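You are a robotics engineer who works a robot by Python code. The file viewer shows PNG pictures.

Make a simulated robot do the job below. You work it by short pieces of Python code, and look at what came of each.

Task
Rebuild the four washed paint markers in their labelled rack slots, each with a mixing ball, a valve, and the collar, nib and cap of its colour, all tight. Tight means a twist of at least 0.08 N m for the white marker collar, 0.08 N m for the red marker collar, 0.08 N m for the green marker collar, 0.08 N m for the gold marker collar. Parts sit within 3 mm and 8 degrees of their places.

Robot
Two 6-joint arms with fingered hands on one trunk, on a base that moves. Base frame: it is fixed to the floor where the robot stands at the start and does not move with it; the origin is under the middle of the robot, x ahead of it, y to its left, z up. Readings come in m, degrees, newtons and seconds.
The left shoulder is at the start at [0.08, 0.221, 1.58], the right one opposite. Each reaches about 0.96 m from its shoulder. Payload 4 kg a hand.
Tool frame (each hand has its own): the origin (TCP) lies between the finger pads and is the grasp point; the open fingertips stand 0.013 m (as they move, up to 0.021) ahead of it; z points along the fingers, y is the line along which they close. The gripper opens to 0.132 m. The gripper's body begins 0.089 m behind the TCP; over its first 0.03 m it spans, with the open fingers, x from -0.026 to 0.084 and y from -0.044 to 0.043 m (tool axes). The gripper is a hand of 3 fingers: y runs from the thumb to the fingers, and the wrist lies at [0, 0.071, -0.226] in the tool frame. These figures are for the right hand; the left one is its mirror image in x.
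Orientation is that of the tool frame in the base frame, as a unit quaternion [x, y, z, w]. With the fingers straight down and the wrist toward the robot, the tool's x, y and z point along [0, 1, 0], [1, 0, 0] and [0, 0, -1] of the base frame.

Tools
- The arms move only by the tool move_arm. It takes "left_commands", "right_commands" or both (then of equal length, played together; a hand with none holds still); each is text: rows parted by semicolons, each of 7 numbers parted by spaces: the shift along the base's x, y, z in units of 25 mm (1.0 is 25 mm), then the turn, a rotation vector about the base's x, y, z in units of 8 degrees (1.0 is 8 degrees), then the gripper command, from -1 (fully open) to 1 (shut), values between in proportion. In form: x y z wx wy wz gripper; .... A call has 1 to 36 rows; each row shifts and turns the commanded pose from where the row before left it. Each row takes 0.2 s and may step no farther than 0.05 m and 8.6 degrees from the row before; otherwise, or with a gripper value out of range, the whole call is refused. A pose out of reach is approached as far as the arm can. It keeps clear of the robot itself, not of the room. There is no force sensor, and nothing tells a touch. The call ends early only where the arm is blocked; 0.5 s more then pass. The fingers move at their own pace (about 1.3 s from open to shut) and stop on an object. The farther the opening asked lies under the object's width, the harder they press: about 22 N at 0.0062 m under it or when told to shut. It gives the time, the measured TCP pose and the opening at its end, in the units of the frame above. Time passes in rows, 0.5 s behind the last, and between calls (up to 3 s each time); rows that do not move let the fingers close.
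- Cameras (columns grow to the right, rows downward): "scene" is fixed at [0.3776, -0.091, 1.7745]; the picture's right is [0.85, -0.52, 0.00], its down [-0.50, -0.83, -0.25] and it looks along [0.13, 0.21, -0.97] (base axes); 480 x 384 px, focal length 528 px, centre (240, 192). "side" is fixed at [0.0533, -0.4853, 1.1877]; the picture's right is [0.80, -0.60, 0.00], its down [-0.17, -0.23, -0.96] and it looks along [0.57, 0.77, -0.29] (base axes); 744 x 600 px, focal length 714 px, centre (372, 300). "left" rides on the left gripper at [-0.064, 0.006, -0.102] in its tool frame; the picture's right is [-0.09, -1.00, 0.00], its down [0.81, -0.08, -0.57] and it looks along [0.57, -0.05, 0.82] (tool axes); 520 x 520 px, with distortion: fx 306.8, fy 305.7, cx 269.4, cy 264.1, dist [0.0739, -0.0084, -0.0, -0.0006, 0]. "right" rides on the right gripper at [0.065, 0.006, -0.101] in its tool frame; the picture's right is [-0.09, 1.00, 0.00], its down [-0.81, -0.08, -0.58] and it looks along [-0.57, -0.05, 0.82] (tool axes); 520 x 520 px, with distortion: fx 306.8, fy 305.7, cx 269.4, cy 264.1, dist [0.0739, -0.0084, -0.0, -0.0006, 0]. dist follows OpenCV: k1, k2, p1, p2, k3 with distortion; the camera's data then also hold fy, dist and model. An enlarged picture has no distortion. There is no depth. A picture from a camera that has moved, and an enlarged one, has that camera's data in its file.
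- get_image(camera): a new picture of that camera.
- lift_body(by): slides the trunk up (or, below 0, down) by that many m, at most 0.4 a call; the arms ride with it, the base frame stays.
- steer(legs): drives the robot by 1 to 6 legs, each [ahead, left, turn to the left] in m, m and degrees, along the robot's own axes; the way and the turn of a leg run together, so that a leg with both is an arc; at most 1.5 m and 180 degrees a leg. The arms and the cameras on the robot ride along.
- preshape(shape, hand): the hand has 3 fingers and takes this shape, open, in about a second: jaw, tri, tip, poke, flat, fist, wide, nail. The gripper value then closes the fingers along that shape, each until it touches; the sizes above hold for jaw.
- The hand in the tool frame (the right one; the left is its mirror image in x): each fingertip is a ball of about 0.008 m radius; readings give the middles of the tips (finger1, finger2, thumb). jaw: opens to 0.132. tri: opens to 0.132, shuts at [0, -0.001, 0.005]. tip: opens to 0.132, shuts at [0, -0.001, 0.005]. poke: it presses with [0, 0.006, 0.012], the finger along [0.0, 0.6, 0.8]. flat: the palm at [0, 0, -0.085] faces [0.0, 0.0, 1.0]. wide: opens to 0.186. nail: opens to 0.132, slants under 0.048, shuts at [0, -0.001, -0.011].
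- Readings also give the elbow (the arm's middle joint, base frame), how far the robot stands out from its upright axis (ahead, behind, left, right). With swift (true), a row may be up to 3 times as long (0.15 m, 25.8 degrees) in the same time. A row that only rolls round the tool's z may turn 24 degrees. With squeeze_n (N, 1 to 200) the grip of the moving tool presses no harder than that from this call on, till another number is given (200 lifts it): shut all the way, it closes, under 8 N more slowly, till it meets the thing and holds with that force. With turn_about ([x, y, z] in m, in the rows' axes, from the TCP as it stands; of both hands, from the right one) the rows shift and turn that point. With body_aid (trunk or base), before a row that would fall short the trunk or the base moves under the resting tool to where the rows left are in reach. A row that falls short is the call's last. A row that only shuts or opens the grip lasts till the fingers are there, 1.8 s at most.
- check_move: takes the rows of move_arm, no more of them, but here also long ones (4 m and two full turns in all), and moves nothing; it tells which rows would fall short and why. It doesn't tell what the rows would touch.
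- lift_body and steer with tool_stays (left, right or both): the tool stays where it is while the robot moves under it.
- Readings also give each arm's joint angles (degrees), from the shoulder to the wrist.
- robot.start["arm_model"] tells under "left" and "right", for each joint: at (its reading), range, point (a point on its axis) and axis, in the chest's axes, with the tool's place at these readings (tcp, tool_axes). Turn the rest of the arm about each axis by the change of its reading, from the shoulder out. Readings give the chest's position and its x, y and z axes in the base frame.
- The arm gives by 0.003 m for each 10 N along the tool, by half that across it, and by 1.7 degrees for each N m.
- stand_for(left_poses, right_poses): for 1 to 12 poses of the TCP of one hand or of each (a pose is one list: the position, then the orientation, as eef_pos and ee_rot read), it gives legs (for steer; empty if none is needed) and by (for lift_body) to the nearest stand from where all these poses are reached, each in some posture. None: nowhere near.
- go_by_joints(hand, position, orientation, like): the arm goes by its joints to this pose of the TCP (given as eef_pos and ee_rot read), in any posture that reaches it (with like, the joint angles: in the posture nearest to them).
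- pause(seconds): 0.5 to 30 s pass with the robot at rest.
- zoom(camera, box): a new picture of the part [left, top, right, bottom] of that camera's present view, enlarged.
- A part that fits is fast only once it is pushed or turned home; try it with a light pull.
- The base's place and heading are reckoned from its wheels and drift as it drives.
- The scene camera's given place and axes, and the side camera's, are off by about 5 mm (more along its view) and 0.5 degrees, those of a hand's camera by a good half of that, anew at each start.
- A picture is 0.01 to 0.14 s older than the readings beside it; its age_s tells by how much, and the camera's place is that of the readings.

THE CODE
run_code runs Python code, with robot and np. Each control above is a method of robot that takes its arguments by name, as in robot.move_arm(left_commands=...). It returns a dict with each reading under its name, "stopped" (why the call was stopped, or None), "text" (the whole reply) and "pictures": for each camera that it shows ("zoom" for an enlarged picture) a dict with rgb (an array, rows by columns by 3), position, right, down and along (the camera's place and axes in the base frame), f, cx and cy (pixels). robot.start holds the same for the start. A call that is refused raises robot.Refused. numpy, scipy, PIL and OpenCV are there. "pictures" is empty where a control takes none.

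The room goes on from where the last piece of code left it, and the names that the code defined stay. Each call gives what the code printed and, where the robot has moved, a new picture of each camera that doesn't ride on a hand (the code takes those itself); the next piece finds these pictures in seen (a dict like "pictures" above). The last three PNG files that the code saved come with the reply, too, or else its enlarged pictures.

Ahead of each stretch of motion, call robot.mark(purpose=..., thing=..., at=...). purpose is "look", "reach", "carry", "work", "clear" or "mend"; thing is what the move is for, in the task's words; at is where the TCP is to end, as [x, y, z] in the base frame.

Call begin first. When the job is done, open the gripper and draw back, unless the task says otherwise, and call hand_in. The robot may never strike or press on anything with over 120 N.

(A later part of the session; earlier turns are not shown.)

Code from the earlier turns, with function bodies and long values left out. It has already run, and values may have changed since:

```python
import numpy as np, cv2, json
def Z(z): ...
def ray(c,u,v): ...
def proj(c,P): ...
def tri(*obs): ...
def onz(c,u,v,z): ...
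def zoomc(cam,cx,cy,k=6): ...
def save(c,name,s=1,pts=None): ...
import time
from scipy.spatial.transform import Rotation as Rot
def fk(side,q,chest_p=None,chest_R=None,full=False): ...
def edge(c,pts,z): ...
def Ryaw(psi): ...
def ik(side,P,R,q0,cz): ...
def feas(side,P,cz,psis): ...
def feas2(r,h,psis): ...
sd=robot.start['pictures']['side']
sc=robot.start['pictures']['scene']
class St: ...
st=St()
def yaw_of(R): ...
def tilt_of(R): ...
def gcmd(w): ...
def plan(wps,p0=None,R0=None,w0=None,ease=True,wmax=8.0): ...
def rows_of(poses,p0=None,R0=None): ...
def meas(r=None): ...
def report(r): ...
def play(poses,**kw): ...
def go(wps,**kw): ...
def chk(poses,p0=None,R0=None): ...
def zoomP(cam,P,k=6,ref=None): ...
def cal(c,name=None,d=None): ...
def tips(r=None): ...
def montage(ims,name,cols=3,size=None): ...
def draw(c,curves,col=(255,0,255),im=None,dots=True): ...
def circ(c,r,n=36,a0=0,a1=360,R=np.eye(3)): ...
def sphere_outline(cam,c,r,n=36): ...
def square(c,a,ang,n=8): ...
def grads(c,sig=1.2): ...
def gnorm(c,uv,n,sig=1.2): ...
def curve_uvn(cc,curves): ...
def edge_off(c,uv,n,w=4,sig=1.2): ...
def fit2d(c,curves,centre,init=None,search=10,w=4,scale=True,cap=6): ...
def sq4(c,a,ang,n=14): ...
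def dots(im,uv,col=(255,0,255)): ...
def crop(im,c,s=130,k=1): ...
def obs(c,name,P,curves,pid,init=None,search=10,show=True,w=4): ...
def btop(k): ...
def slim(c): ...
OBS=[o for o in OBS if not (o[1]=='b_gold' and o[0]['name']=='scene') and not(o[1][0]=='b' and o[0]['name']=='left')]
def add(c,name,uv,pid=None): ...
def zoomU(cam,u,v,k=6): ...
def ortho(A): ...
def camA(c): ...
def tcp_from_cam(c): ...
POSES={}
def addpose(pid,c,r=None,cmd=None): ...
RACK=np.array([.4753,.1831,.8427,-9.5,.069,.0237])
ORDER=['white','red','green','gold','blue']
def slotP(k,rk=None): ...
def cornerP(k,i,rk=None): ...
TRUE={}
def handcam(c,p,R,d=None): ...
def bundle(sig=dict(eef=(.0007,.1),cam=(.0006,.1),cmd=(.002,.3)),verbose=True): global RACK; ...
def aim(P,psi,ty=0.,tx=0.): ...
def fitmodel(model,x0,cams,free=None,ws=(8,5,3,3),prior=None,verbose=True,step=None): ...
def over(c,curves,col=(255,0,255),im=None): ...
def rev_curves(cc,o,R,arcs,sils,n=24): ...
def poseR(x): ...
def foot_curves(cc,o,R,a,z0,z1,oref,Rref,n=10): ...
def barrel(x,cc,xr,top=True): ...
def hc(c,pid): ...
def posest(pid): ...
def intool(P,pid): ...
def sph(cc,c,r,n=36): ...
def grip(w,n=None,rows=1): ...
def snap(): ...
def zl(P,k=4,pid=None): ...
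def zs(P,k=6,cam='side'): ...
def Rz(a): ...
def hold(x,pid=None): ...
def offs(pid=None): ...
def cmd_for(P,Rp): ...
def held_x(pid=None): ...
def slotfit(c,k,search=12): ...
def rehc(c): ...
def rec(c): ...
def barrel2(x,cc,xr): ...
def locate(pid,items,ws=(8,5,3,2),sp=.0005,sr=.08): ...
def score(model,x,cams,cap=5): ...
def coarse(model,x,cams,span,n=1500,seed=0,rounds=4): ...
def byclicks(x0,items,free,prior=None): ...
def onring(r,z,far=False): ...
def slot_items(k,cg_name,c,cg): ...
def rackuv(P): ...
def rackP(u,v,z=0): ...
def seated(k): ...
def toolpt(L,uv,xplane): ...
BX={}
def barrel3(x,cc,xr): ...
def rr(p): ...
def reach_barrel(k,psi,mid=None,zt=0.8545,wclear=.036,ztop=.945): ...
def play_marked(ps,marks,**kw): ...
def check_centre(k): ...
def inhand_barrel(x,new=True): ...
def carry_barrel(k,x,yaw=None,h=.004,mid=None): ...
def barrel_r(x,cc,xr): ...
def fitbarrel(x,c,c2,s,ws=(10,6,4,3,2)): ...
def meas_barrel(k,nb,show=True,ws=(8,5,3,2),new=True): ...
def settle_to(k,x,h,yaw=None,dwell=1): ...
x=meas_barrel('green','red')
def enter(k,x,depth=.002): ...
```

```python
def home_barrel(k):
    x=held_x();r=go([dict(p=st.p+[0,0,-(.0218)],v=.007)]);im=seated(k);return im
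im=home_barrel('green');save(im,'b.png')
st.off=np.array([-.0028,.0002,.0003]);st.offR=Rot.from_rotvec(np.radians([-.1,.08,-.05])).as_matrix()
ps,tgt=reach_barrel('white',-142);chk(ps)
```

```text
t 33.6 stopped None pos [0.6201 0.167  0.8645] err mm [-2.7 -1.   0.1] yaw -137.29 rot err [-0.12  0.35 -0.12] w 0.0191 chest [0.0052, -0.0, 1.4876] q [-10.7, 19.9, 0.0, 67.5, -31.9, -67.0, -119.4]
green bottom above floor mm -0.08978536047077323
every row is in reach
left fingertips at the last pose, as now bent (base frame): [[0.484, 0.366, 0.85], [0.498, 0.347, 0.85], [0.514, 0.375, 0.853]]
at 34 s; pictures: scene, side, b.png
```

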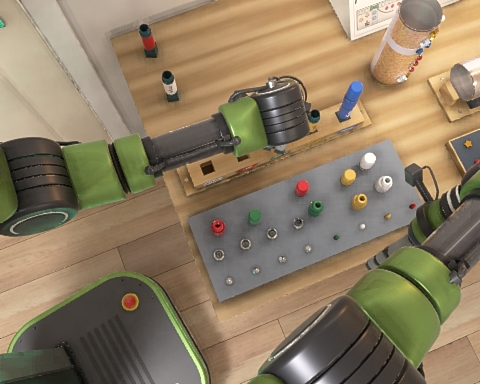

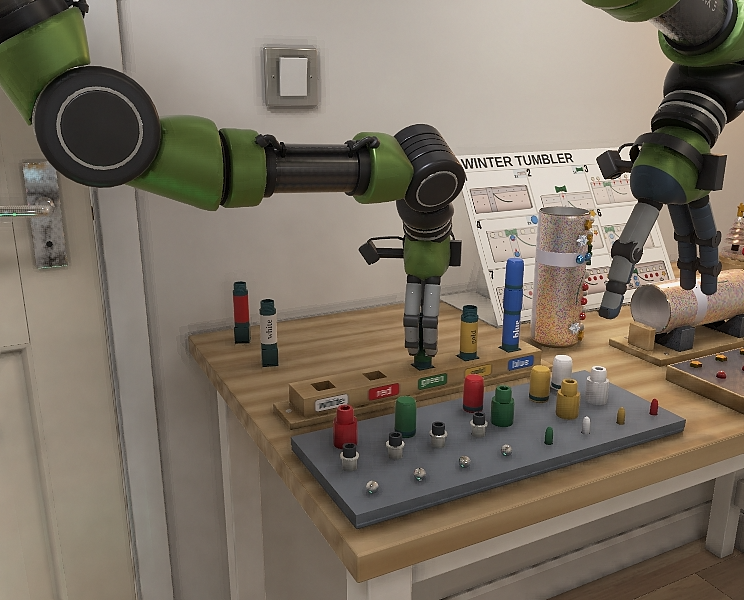

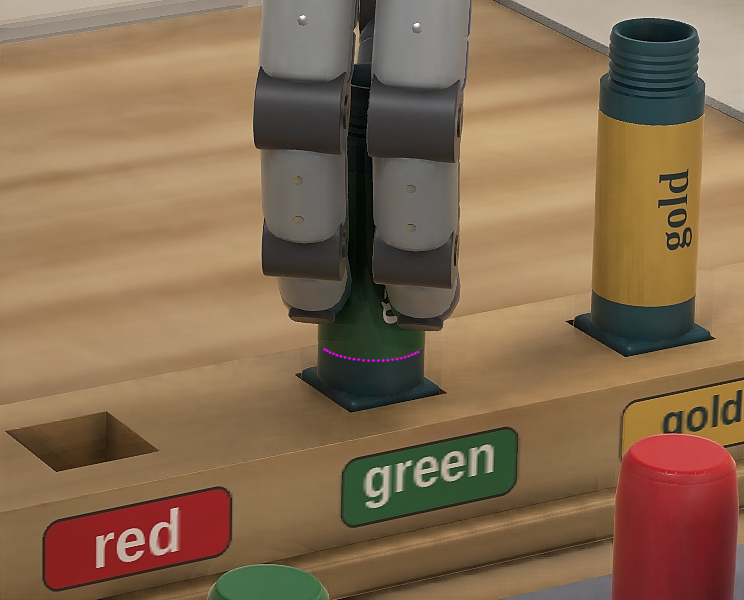

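```python
r=play_marked(ps,[(0,'clear','green marker barrel',st.p),(1,'reach','white marker barrel',tgt)])
x,t=check_centre('white')
def close_on(t,want,n,w=0,tol=.0007):
    e=np.array([t[0]-want[0],t[1]-want[1],0]);ps=[]
    if np.linalg.norm(e)>tol:
        print('centring by',np.round(e*1e3,2));ps.append((st.p+st.R@e,st.R,st.w));ps.append((ps[0][0],st.R,w))
    else: ps.append((st.p,st.R,w))
    r=play(ps,squeeze_n=n);print(r['left_fingertips']);return r
if np.hypot(t[0],t[1]-.0016)<.002:
    r=close_on(t,(0,.0016),10);x=inhand_barrel(x)
```

```text
t 35.1 stopped None pos [0.6206 0.1674 0.8646] err mm [-2.2 -0.6  0.2] yaw -137.29 rot err [-0.17  0.25 -0.12] w 0.0301 chest [0.0053, -0.0, 1.4876] q [-10.6, 20.0, 0.0, 67.5, -31.9, -67.0, -119.4]
t 38.5 stopped None pos [0.5    0.3658 0.8549] err mm [-4.8  0.1  0.7] yaw -141.95 rot err [-0.15  0.23 -0.  ] w 0.0359 chest [0.0062, 0.0005, 1.4886] q [15.5, -0.7, 0.0, 91.8, -17.7, -54.6, -152.0]
pose 17 [0.5001 0.3654 0.8548] true-cmd [-4.7 -0.3  0.6]
    left n 128 / 128 med 0.26 inl 0.80
in tool mm [ 0.36 -0.04  5.  ] fit-world [-0.38  0.25  1.01]
centring by [ 0.36 -1.64  0.  ]
t 40.3 stopped None pos [0.5025 0.3672 0.8548] err mm [-3.8  0.8  0.6] yaw -141.95 rot err [-0.05  0.18 -0.  ] w 0.0146 chest [0.0061, 0.0005, 1.4886] q [15.6, -0.4, 0.0, 91.4, -17.6, -54.5, -152.0]
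[[-0.0127, 0.0125, 0.005], [0.0122, 0.0123, 0.0051], [0.0001, -0.0161, 0.004]]
pose 18 [0.5017 0.3672 0.854 ] true-cmd [-4.5  0.8 -0.2]
    left n 126 / 128 med 0.28 inl 0.75
    side n 52 / 68 med 0.52 inl 0.77
[  0.502    0.3672   0.8      0.4996  -0.239  -23.7682]
at 40 s; pictures: scene, side, a.png
```

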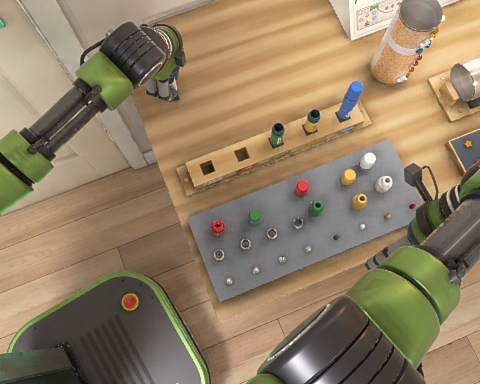

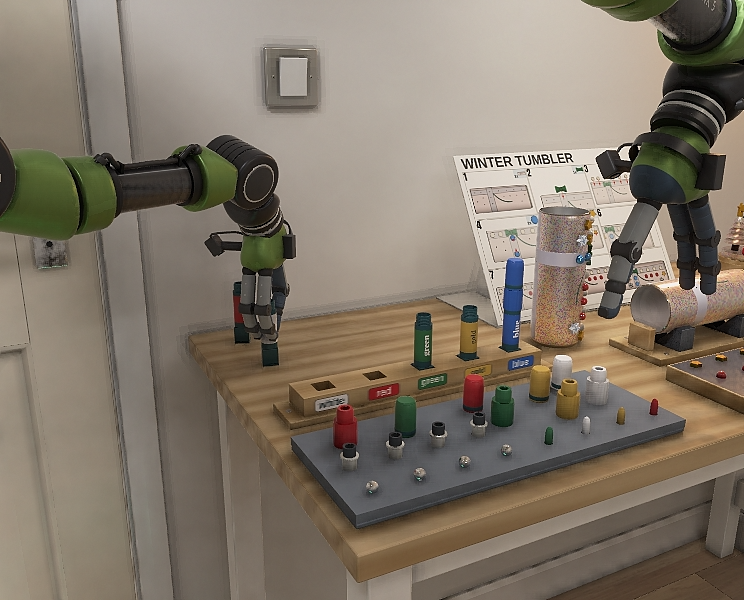

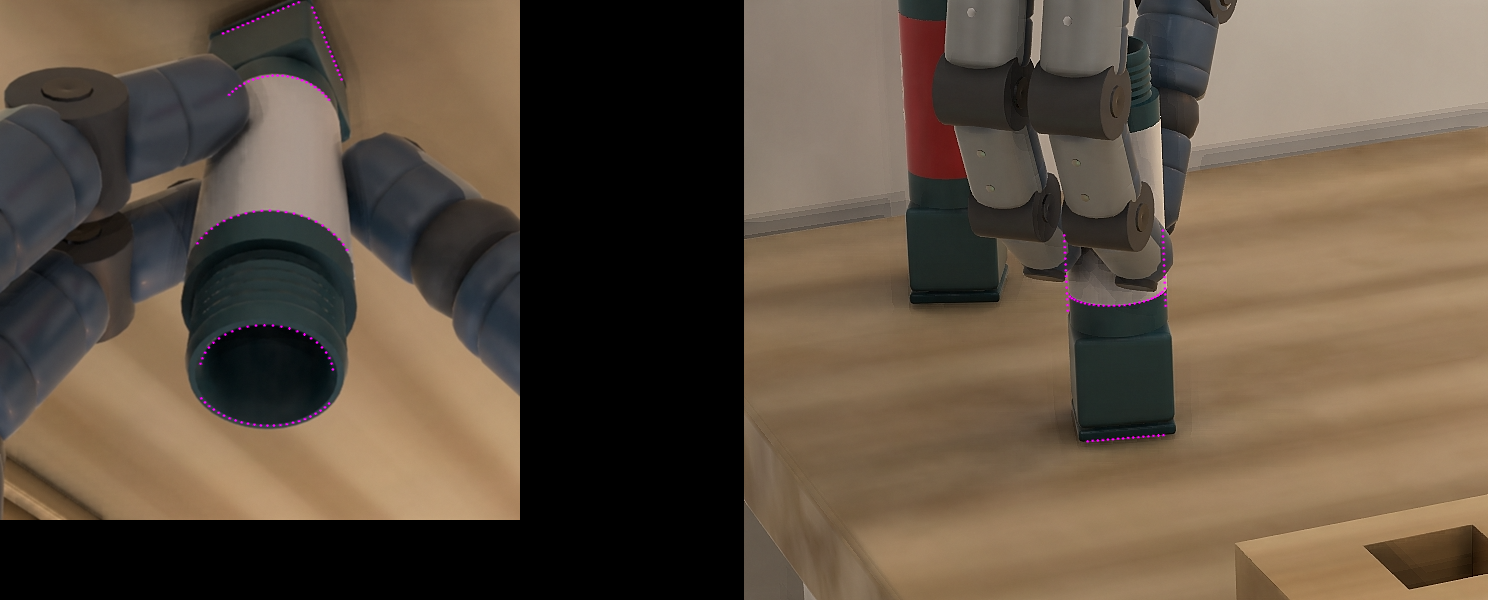

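```python
st.off=np.array([-.0033,0,.0003])
ps=carry_barrel('white',x,h=.0035);ps+=[ps[-1]]*2;chk(ps);r=play(ps)
x=meas_barrel('white',None)
```

```text
[0.4825 0.1902 0.8914] -127.66037907247008
every row is in reach
left fingertips at the last pose, as now bent (base frame): [[0.463, 0.187, 0.887], [0.482, 0.173, 0.887], [0.491, 0.204, 0.888]]
t 43.1 stopped None pos [0.4804 0.1907 0.8916] err mm [-2.1  0.5  0.2] yaw -127.81 rot err [-0.1   0.25 -0.15] w 0.0147 chest [0.0061, 0.0, 1.4886] q [-13.2, -2.5, 0.0, 100.2, -35.7, -80.8, -114.0]
pose 19 [0.4796 0.1907 0.8919] true-cmd [-2.9  0.5  0.5]
locate 19 [ 0.22 -0.48 -0.96] [-0. -0. -0.] med 0.19 inl 1.00 n 40 true-cmd [-2.63  0.06 -0.46] [-0.16  0.33 -0.16]
    left n 122 / 128 med 0.31 inl 0.86
    left n 53 / 128 med 0.17 inl 0.83
    side n 74 / 84 med 0.48 inl 0.82
barrel [ 0.48    0.1899  0.8382 -0.1482 -0.8345 -9.8848] off mm [0.7  0.29 4.04] yaw off -0.38
at 43 s; pictures: scene, side, a.png
```

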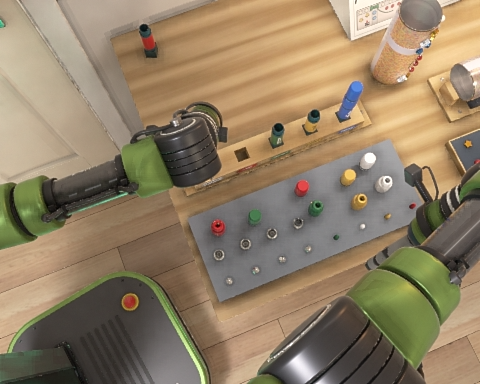

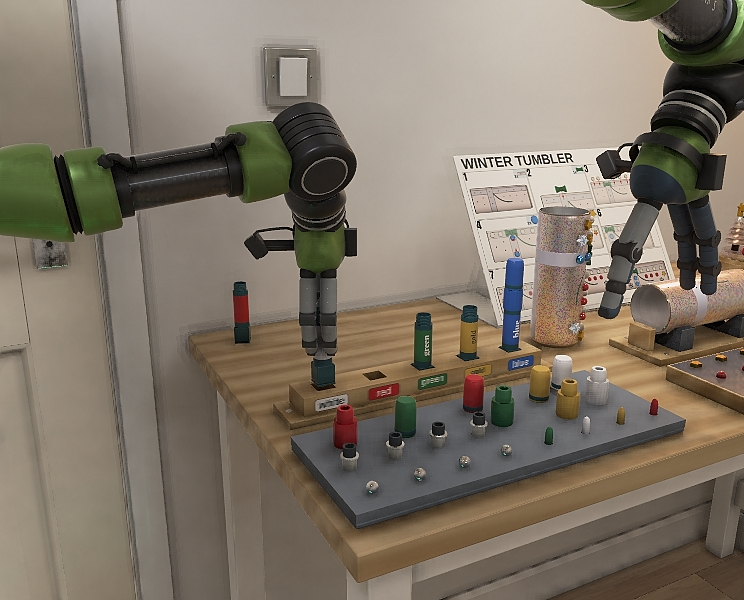

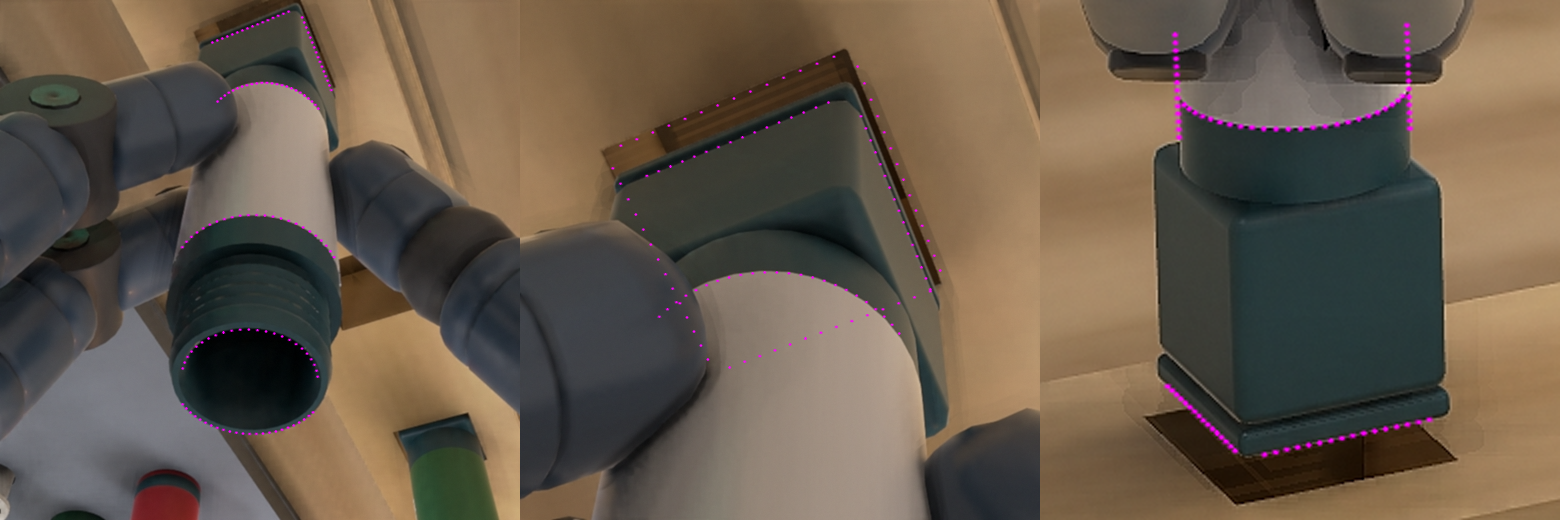

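```python
r=enter('white',x,.0018)
```

```text
shift [-0.7  -0.29 -2.84]
t 44.3 stopped None pos [0.4808 0.1915 0.886 ] err mm [-1.   1.6  0.4] yaw -127.45 rot err [-0.1   0.26 -0.17] w 0.0147 chest [0.0061, 0.0, 1.4886] q [-13.3, -2.6, 0.0, 99.3, -35.9, -80.4, -113.1]
pose 20 [0.4795 0.1911 0.8862] true-cmd [-2.3  1.2  0.6]
at 44 s; pictures: scene, side, a.png
```

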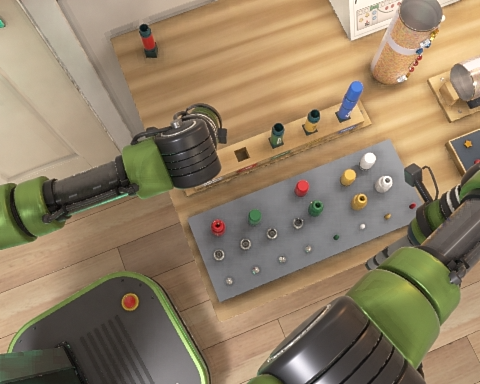

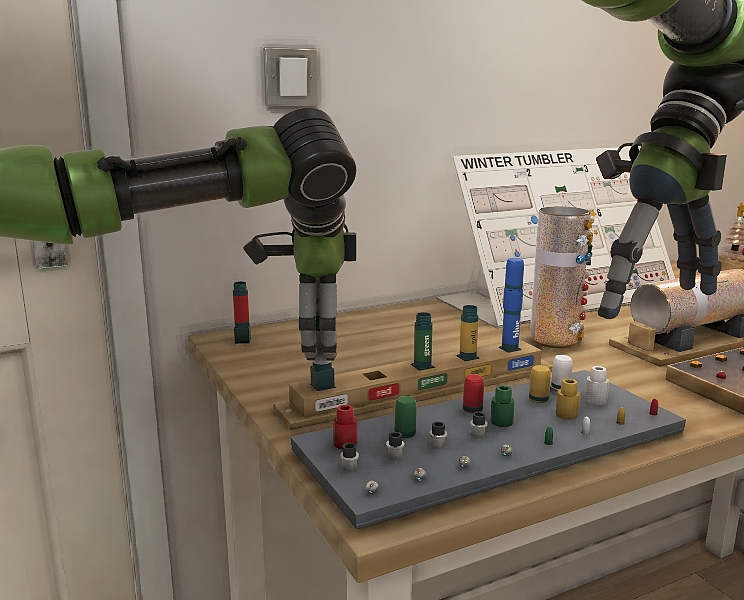

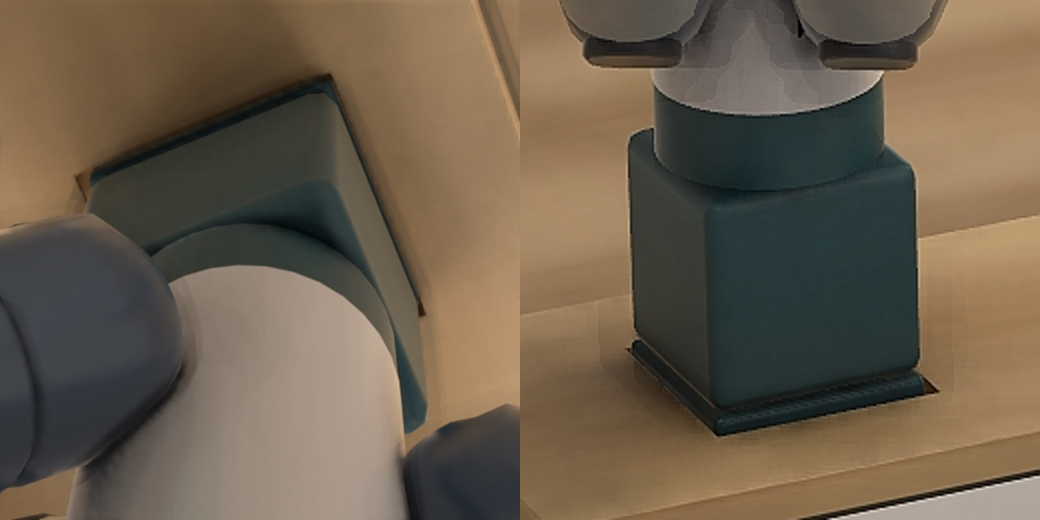

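```python
im=home_barrel('white');save(im,'b.png')
def ikpath(poses,cz,q0):
    q=np.array(q0,float);out=[]
    for p,R,w in poses:
        q,e=ik('left',p+np.array([-.004,0,.002]),R,q,cz);out.append((q.copy(),e))
    Q=np.array([o[0] for o in out]);print('max err %.4f'%max(o[1] for o in out),'q4 min %.1f q6 min %.1f q7 %.0f..%.0f q5 %.0f..%.0f'%(Q[:,3].min(),Q[:,5].min(),Q[:,6].min(),Q[:,6].max(),Q[:,4].min(),Q[:,4].max()),'max dq',np.round(abs(np.diff(Q,axis=0)).max(0)));return Q
b=BX['red'];S=slotP('red')
for cz in(1.545,1.56,1.575):
    a=plan([dict(p=[b[0],b[1],.93],psi=-33.6,r=.025),dict(p=[b[0],b[1],.8545],v=.02)],p0=[.48,.19,.94],R0=Ryaw(-127))
    a+=plan([dict(p=[b[0]+.005,b[1]-.01,.875],v=.015,r=.015),dict(p=[.565,.27,.90],psi=55,r=.03),dict(p=[S[0],S[1],.905],psi=80,r=.01),dict(p=[S[0],S[1],.864],v=.01)],p0=a[-1][0],R0=a[-1][1])
    Q=ikpath(a,cz,st.last['left_joint angles'])
```

```text
t 45.8 stopped None pos [0.4805 0.1905 0.8637] err mm [-1.3  0.6 -0.1] yaw -127.45 rot err [-0.07  0.36 -0.17] w 0.0147 chest [0.0061, 0.0, 1.4886] q [-13.4, -2.4, 0.0, 95.4, -36.3, -77.4, -110.8]
white bottom above floor mm -0.05912486188697219
max err 0.0000 q4 min 37.0 q6 min -114.4 q7 -110..76 q5 -40..39 max dq [ 3.  3.  0.  7.  6.  5. 10.]
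max err 0.0000 q4 min 28.1 q6 min -110.4 q7 -108..75 q5 -40..39 max dq [ 3.  4.  0.  9.  6.  5. 10.]
max err 0.0112 q4 min 12.1 q6 min -105.5 q7 -107..73 q5 -40..39 max dq [ 3.  5.  0. 14.  6.  7. 10.]
at 46 s; pictures: scene, side, b.png
```

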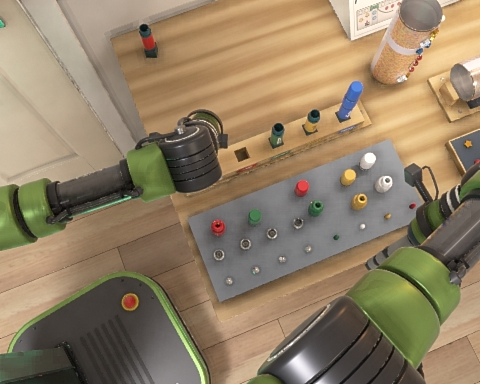

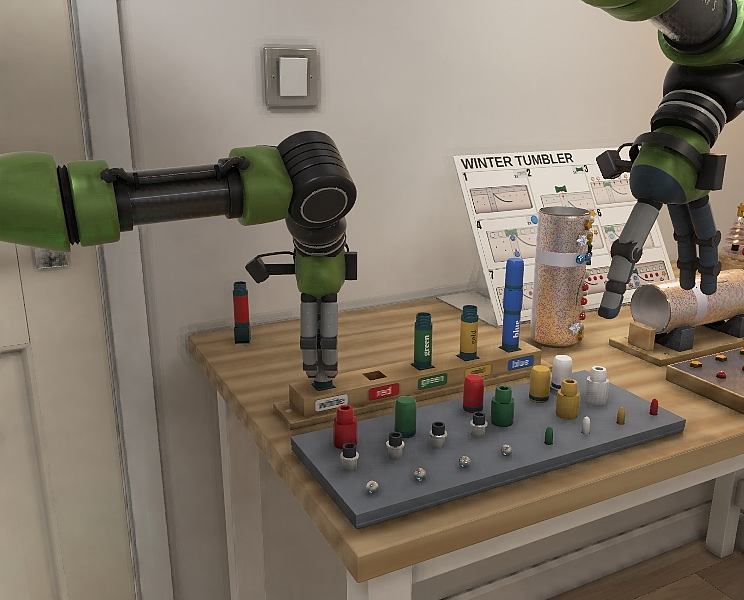

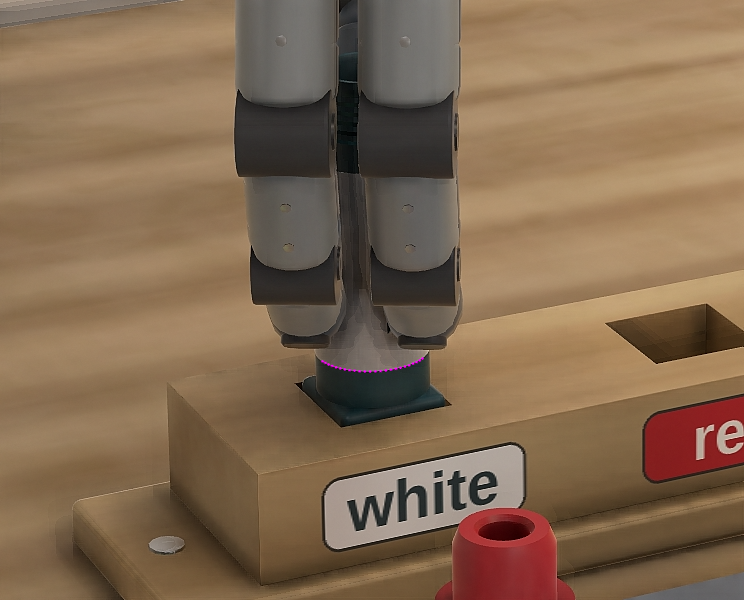

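```python
cs=cal(sd,'side');cc_=cal(sc,'scene')
print('table back edge',[rackuv(onz(cs,*uv,.8)) for uv in((187,335),(430,297))],rackuv(onz(cc_,111,38,.8)),rackuv(onz(cc_,200,5,.8)))
print('red barrel',rackuv([*BX['red'][:2],.8]))
def onv(c,uv,v):
    o,d=ray(c,*uv);n=Rz(RACK[3])@[0,1,0];return o+d*((v-(o-RACK[:3])@n)/(d@n))
for v in(.35,.37,.39):print(v,[onv(cs,uv,v) for uv in((263,47),(318,107))])
a=zoomU('scene',110,60,3);b_=zoomU('side',240,330,4);montage([a,b_],'a.png',2)
p,R,pts=fk('left',ik('left',np.array([.512,.472,.93]),Ryaw(-33.6),[30,20,0,50,-30,-100,-50],1.556)[0],[.006,0,1.556],full=True)
print([rackuv(q) for q in pts[3:]])
```

```text
table back edge [array([-0.0855,  0.3518, -0.0342]), array([ 0.3704,  0.3583, -0.0342])] [-0.0817  0.3487 -0.0342] [ 0.1177  0.3519 -0.0342]
red barrel [-0.0144  0.284  -0.0342]
0.35 [array([0.5961, 0.525 , 1.2358]), array([0.6823, 0.5105, 1.1477])]
0.37 [array([0.6061, 0.5436, 1.2368]), array([0.6938, 0.5289, 1.147 ])]
0.39 [array([0.6161, 0.5622, 1.2377]), array([0.7054, 0.5472, 1.1463])]
[array([-0.2315,  0.0725,  0.4022]), array([-0.1443,  0.1288,  0.3508]), array([0.0494, 0.254 , 0.3214]), array([0.0084, 0.2723, 0.2678])]
at 46 s; pictures: a.png
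```

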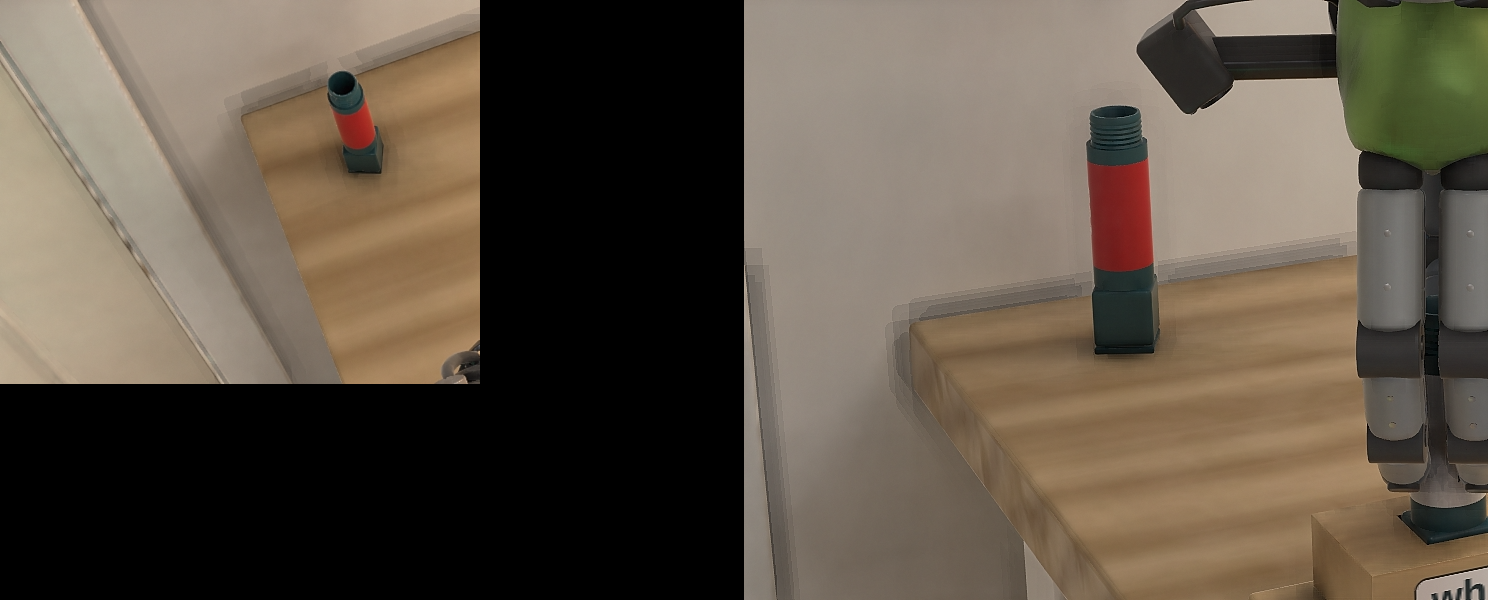

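```python
def plane(c,u1,u2): o,d1=ray(c,*u1);_,d2=ray(c,*u2);n=np.cross(d1,d2);return n/np.linalg.norm(n),o
n1,o1=plane(cs,(121,30),(170,590));n2,o2=plane(cal(a),(82,0),(295,383))
P=np.linalg.solve(np.array([n1,n2,[0,0,1]]),[n1@o1,n2@o2,.9]);print('door frame edge',rackuv(P))
robot.mark(purpose='clear',thing='white marker barrel',at=rr(st.p+[0,0,.068]))
r=grip(.032)
r=robot.lift_body(by=0.068);st.last=r;st.p=st.p+[0,0,.068];report(r)
st.off=np.array([-.003,.0,.0003]);b=BX['red'];psi=-33.6
tgt=aim([b[0],b[1],.8545],psi,.0016);Rt=st.offR.T@Ryaw(psi)
ps=plan([dict(p=[tgt[0],tgt[1],.935],R=Rt,w=.036,r=.022),dict(p=tgt,v=.02)]);ps+=[ps[-1]]
chk(ps)
```

```text
door frame edge [-0.143   0.3642  0.0658]
t 46.9 stopped None pos [0.481  0.1897 0.8646] err mm [-0.8 -0.2  0.8] yaw -127.45 rot err [-0.1   0.26 -0.17] w 0.0318 chest [0.006, 0.0, 1.4886] q [-13.4, -2.4, 0.0, 95.5, -36.4, -77.5, -110.8]
t 48.2 stopped None pos [0.4784 0.1894 0.9306] err mm [-3.4 -0.5 -1.2] yaw -127.34 rot err [-0.07  0.37 -0.06] w 0.0319 chest [0.0044, 0.0004, 1.5583] q [-13.4, -2.4, 0.0, 94.8, -36.4, -77.1, -110.4]
every row is in reach
left fingertips at the last pose, as now bent (base frame): [[0.525, 0.45, 0.849], [0.538, 0.47, 0.848], [0.49, 0.487, 0.85]]
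at 48 s; pictures: scene, side
```

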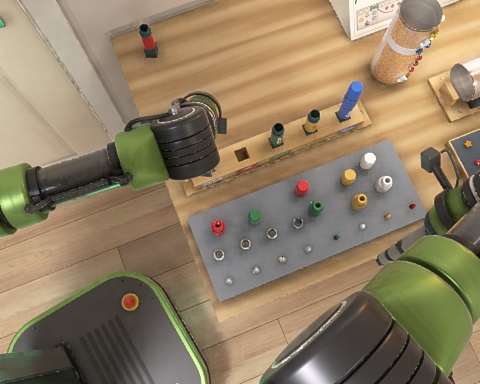

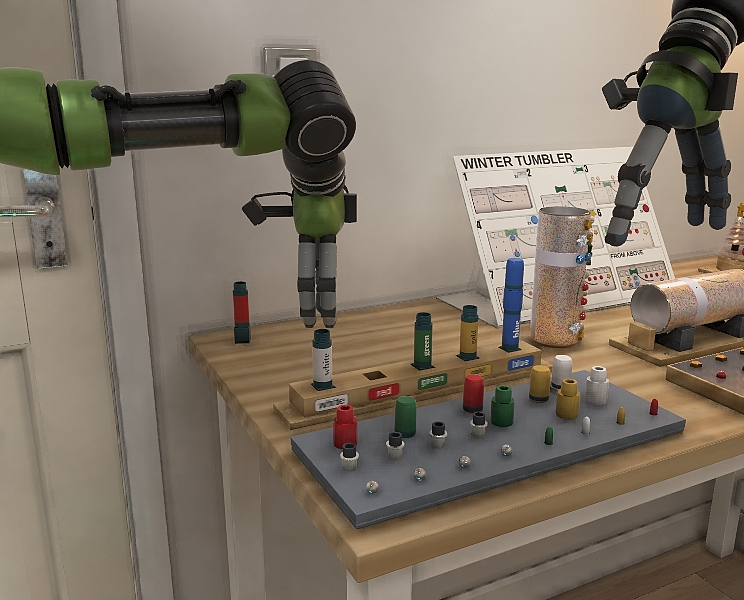

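```python
robot.mark(purpose='reach',thing='red marker barrel',at=rr(tgt))
r=play(ps)
x,t=check_centre('red')
```

```text
t 52.7 stopped None pos [0.5116 0.4741 0.8537] err mm [-2.   1.1 -0.5] yaw -33.54 rot err [-0.26  0.02 -0.1 ] w 0.033 chest [0.0062, 0.0016, 1.559] q [23.7, 33.4, 0.0, 30.7, -32.6, -88.3, -49.0]
pose 21 [0.5108 0.4746 0.8533] true-cmd [-2.9  1.6 -0.9]
    left n 110 / 112 med 0.26 inl 0.76
in tool mm [0.05 1.36 5.01] fit-world [-0.04  1.8   0.28]
at 53 s; pictures: scene, side, a.png
```

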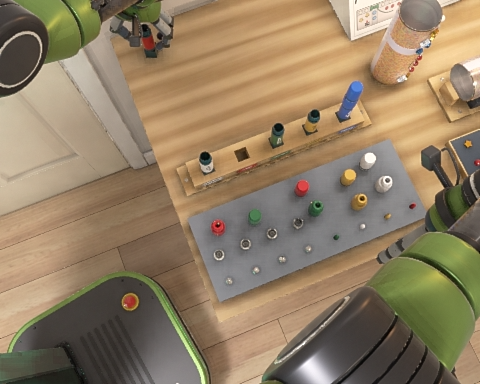

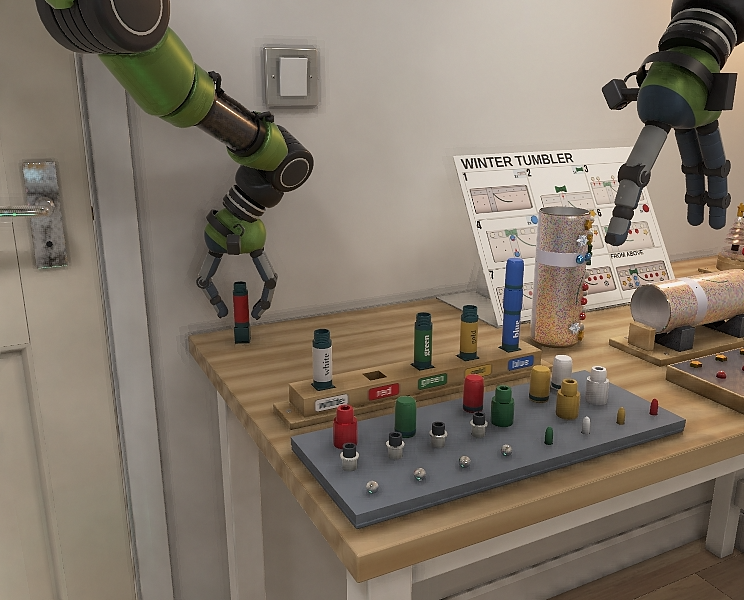

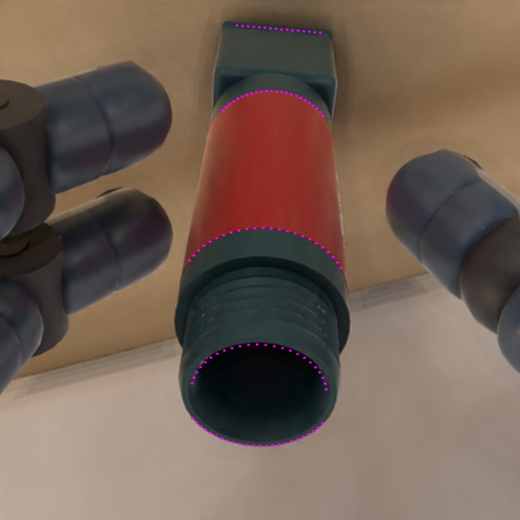

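```python
r=close_on(t,(0,.0016),10);x=inhand_barrel(x)
save(zoomU('side',238,285,5),'b.png')
hold(x);S=slotP('red');st.off=np.array([-.0028,.0005,0]);p1,R1=cmd_for(S+[0,0,.0035],Rz(RACK[3]+90));print(p1,yaw_of(R1))
ps=plan([dict(p=st.p+[.005,-.012,.022],v=.015,r=.015),dict(p=[.565,.27,.903],psi=55,r=.03),dict(p=p1+[0,0,.015],R=R1,v=.03,r=.012),dict(p=p1,v=.007)]);ps+=[ps[-1]]*2
for q,R,w in ps: print(np.round(rackuv(q+R@st.ht)*1e3),round(yaw_of(R)))
chk(ps)
```

```text
t 54.0 stopped None pos [0.512  0.4742 0.8538] err mm [-1.6  1.2 -0.4] yaw -33.54 rot err [-0.1  -0.03 -0.1 ] w 0.0125 chest [0.0062, 0.0016, 1.559] q [23.6, 33.4, 0.0, 30.7, -32.5, -88.3, -48.9]
[[-0.0114, 0.0169, 0.0047], [0.0119, 0.0159, 0.0062], [0.0002, -0.014, 0.0037]]
pose 22 [0.5111 0.4747 0.8534] true-cmd [-2.5  1.7 -0.8]
    left n 110 / 112 med 0.37 inl 0.64
    side n 61 / 68 med 0.31 inl 0.85
[  0.5128   0.4743   0.8      1.4253   1.9667 -33.4804]
[0.551  0.1736 0.891 ] 80.59195486773349
[ -9. 282. -26.] -33
[ -5. 273. -15.] -33
[  2. 260.  -9.] -26
[  9. 244.  -7.] -19
[ 15. 228.  -4.] -11
[ 22. 212.  -2.] -3
[ 29. 196.   0.] 5
[ 36. 180.   3.] 13
[ 42. 164.   5.] 21
[ 49. 148.   7.] 29
[ 56. 132.  10.] 37
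[ 62. 116.  12.] 45
[ 67. 100.  14.] 52
[72. 75. 16.] 60
[72. 47. 17.] 68
[73. 18. 18.] 76
[73.  2. 13.] 81
[73.  0.  7.] 81
[73.  0.  4.] 81
[73.  0.  4.] 81
[73.  0.  4.] 81
every row is in reach
left fingertips at the last pose, as now bent (base frame): [[0.563, 0.188, 0.887], [0.539, 0.192, 0.886], [0.546, 0.161, 0.886]]
at 54 s; pictures: scene, side, a.png, b.png
```

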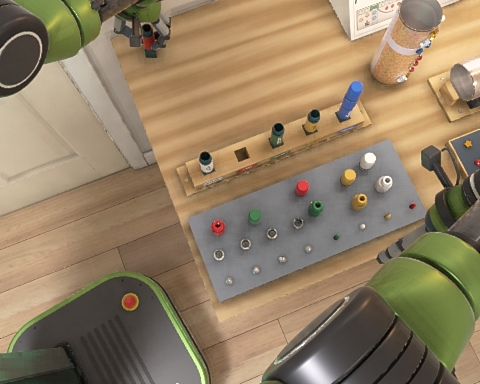

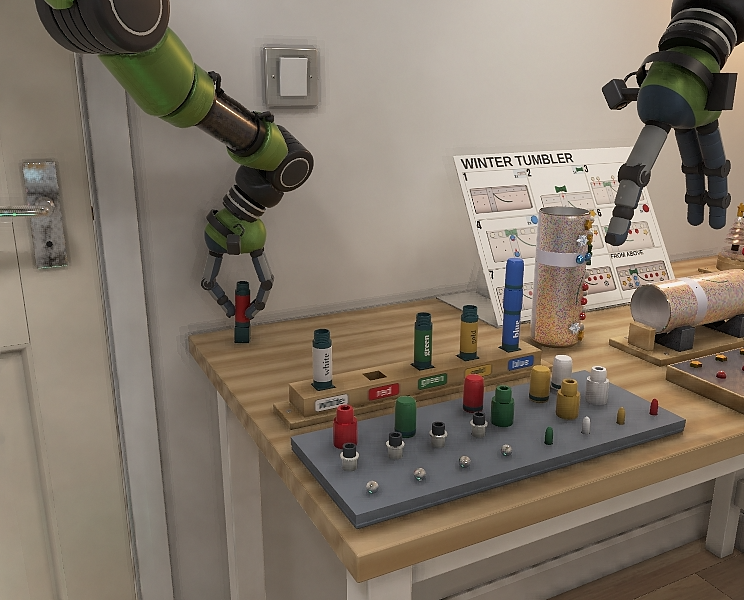

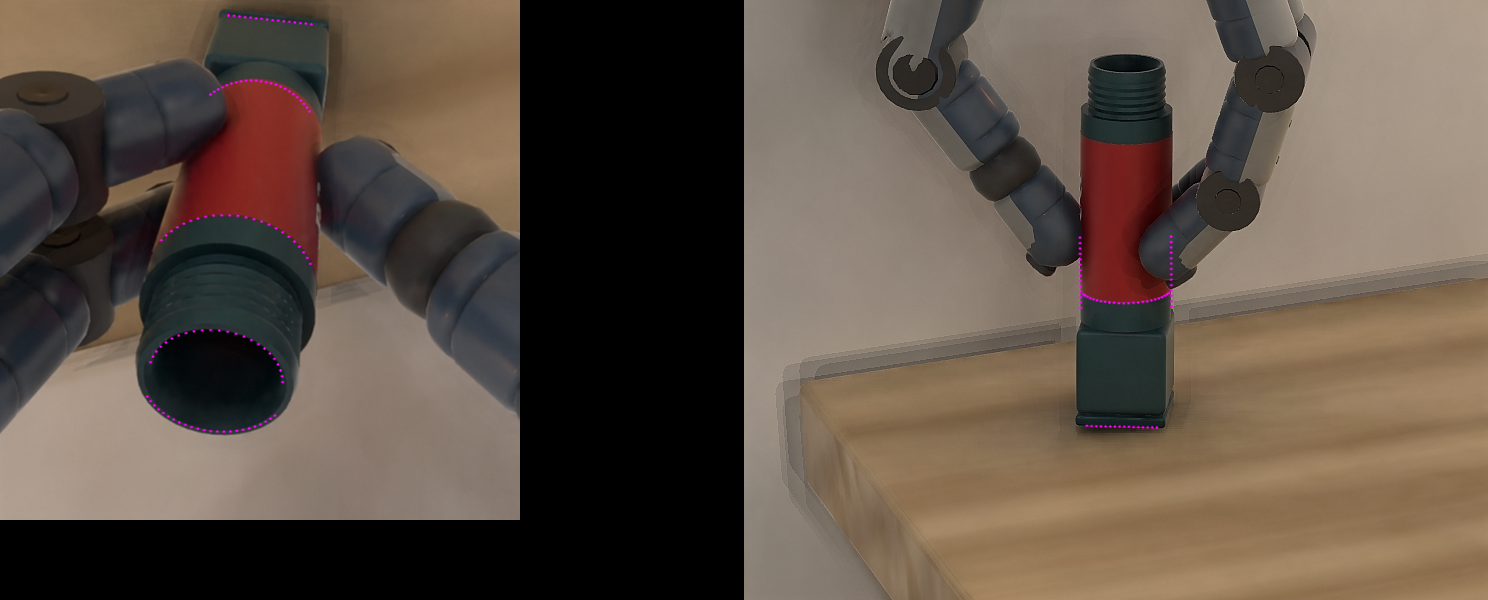

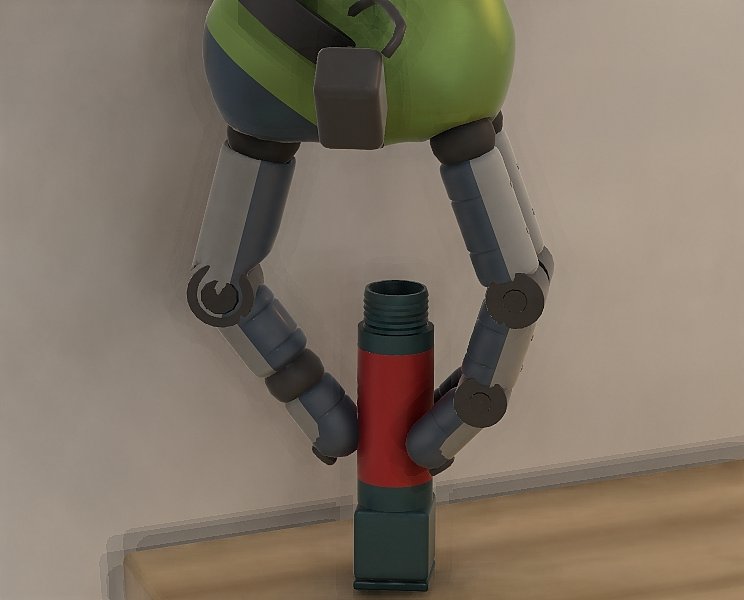

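```python
robot.mark(purpose='carry',thing='red marker barrel',at=rr(p1+[0,0,-.027]))
r=play(ps);snap()
x=np.r_[held_x(),.0223,.0216];S=slotP('red');gs=sq4(S,RACK[5],RACK[3]);u=RACK[4]
cb=zl(rackP(u+.012,0),2.5);ed=[np.linspace(rackP(u+.0,-.025),rackP(u+.04,-.025),16),np.linspace(rackP(u+.02,.025),rackP(u+.045,.025),12)]
c2=zl(x[:3]+[0,0,.005],6)
montage([over(cb,ed+gs),over(c2,gs+barrel2(x,c2,x))],'a.png',2);save(st.L,'l.png',1.5)
```

```text
t 59.1 stopped None pos [0.5471 0.1725 0.89  ] err mm [-3.9 -1.1 -1. ] yaw 80.36 rot err [-0.08  0.24 -0.23] w 0.0118 chest [0.0061, 0.001, 1.5563] q [1.2, 16.2, 0.0, 65.7, 36.3, -89.8, 76.4]
pose 23 [0.5468 0.1736 0.8897] true-cmd [-4.1 -0.  -1.3]
at 59 s; pictures: scene, side, a.png, l.png
```

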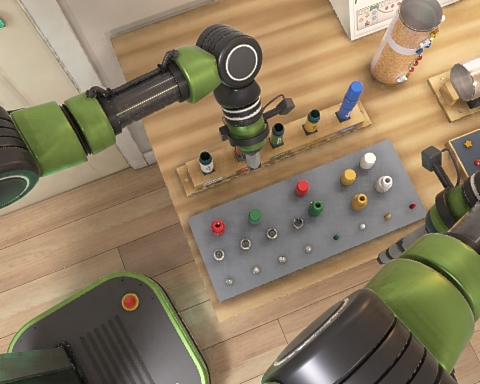

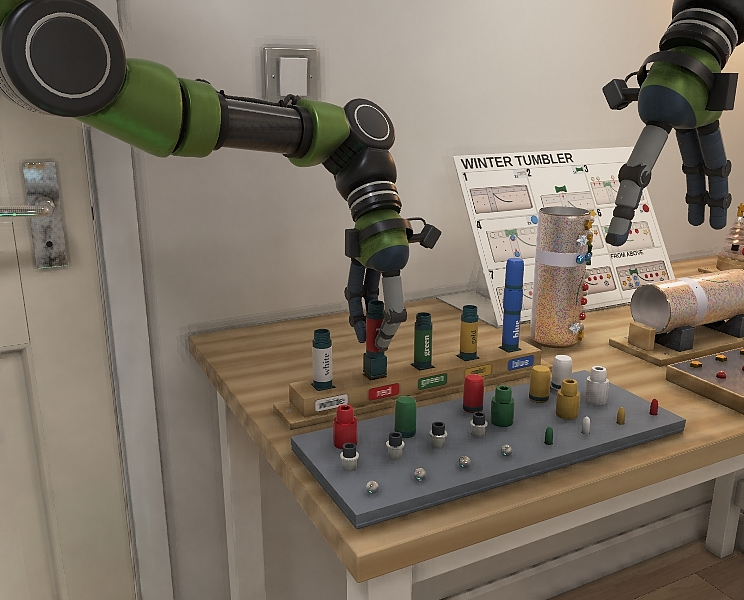

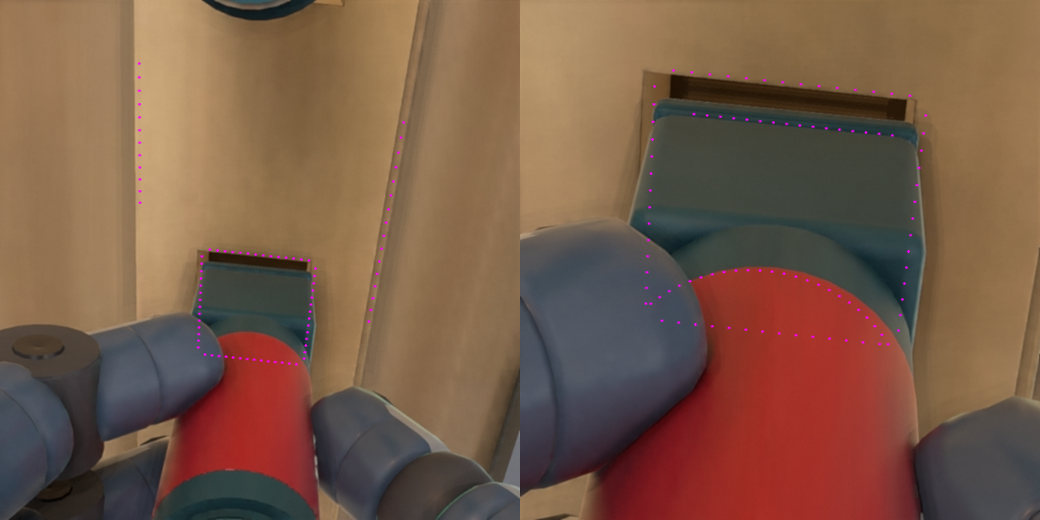

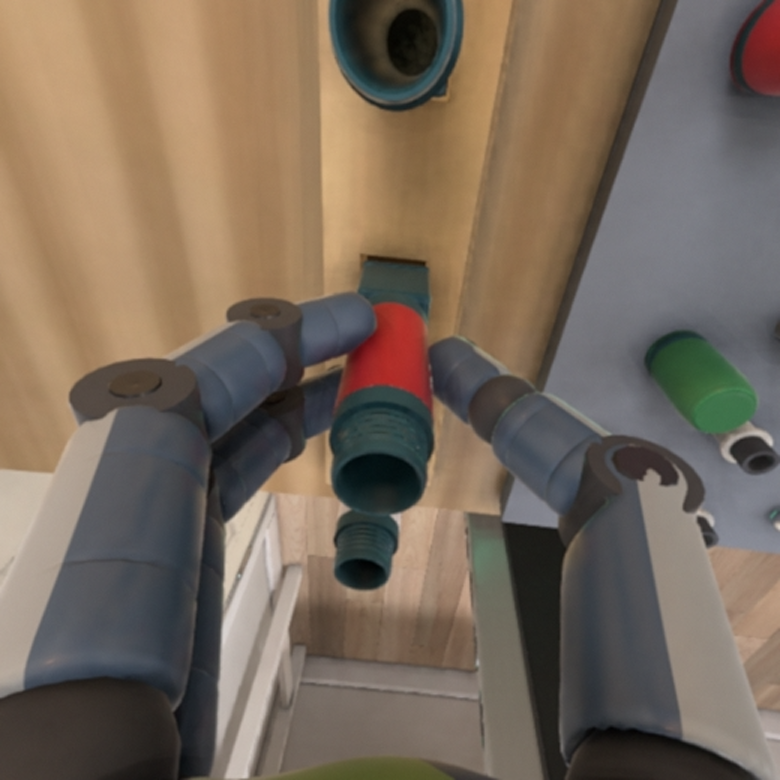

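```python
locate(st.pid,[(cb,ed),(c2,[gs[1]])],ws=(8,4,2,2))
def pseudo(pid,k,idx):
    c={'name':'left','f':1286.,'cx':260.,'cy':260.,'position':np.zeros(3),'right':np.eye(3)[0],'down':np.eye(3)[1],'along':np.eye(3)[2]}
    for i in idx: add(c,'corner_%s_%d'%(k,i),proj(handcam(c,*TRUE[pid]),cornerP(k,i))[0],pid)
for pid,k in((7,'green'),(9,'green'),(11,'green'),(14,'red'),(15,'red'),(19,'white')): pseudo(pid,k,(0,1,2,3))
add(c2['raw'],'corner_red_1',(123.5,69.5),st.pid);add(c2['raw'],'corner_red_2',(397,99.5),st.pid)
keep={o[3] for o in OBS if o[3] is not None};ALLP=dict(POSES)
POSES={k:v for k,v in ALLP.items() if k in keep}
t0=time.time();bundle(sig=dict(eef=(.0007,.1),cam=(.0007,.1)),verbose=1);print(time.time()-t0)
POSES=ALLP
```

```text
locate 23 [ 0.21 -1.07  0.06] [-0. -0.  0.] med 0.13 inl 1.00 n 42 true-cmd [-3.92 -1.1  -1.2 ] [ 0.03  0.2  -0.22]
cost 37.08690826637145 213
side [-0.1   1.66  1.01] [-0.194 -0.049 -0.104] +- [1.79 1.8  1.72]
scene [-1.41 -3.4  -5.42] [0.088 0.154 0.23 ] +- [3.41 3.44 2.  ]
left [ 1.55  0.27 -2.87] [-0.119 -0.044 -0.058] +- [0.46 0.49 0.63]
rack [ 0.4795  0.1902  0.8341 -9.5365  0.0699  0.024 ] [ 0.32  0.34  0.82 91.46  0.12  0.07]
b_gold [0.5909 0.3533 0.8941] [0.35 0.37 0.8 ]
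b_green [0.4784 0.2917 0.8941] [0.35 0.41 0.79]
b_red [0.5124 0.4727 0.8941] [0.72 1.32 0.8 ]
b_white [0.5011 0.3657 0.8941] [0.42 0.53 0.8 ]
foot_gold [0.5791 0.3635 0.801 ] [0.43 0.46 0.94]
foot_green [0.4888 0.3034 0.801 ] [0.51 0.59 0.96]
18.80505609512329
at 59 s; pictures: none, as the robot has not moved
```

```python
def meas_red(new=False):
    if new:snap()
    S=slotP('red');gs=sq4(S,RACK[5],RACK[3]);u=RACK[4]
    cb=zl(rackP(u+.012,0),2.5);ed=[np.linspace(rackP(u+.0,-.025),rackP(u+.04,-.025),16),np.linspace(rackP(u+.02,.025),rackP(u+.045,.025),12)]
    x=np.r_[held_x(),.0223,.0216];c2=zl(x[:3]+[0,0,.005],6)
    locate(st.pid,[(cb,ed),(c2,[gs[1]])],ws=(7,3,2,2));x=np.r_[held_x(),.0223,.0216]
    c=zl(x[:3]+[0,0,.07],2.5);c2=rehc(c2);s=zs(x[:3]+[0,0,.03])
    x=fitbarrel(x,c,c2,s,(8,5,3,2))
    print('barrel',x[:6],'off mm',np.round((x[:3]-S)*1e3,2),'yaw off %.2f'%((x[5]-RACK[3]+45)%90-45))
    montage([over(c,barrel2(x,c,x)),over(c2,barrel2(x,c2,x)+gs),crop(over(s,barrel_r(x,s,x)+gs),proj(s,x[:3]+[0,0,.015])[0],130,2)],'a.png',3);return x
x=meas_red()
```

```text
locate 23 [ 0.42 -0.51  0.14] [-0. -0.  0.] med 0.14 inl 1.00 n 42 true-cmd [-3.72 -0.54 -1.12] [ 0.03  0.2  -0.22]
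    left n 94 / 112 med 0.22 inl 0.79
    left n 27 / 112 med 0.19 inl 0.89
    side n 70 / 84 med 0.24 inl 0.86
barrel [ 0.5483  0.1778  0.837   2.1272 -0.6922 78.6429] off mm [-0.15 -0.84  2.88] yaw off -1.82
at 59 s; pictures: a.png
```

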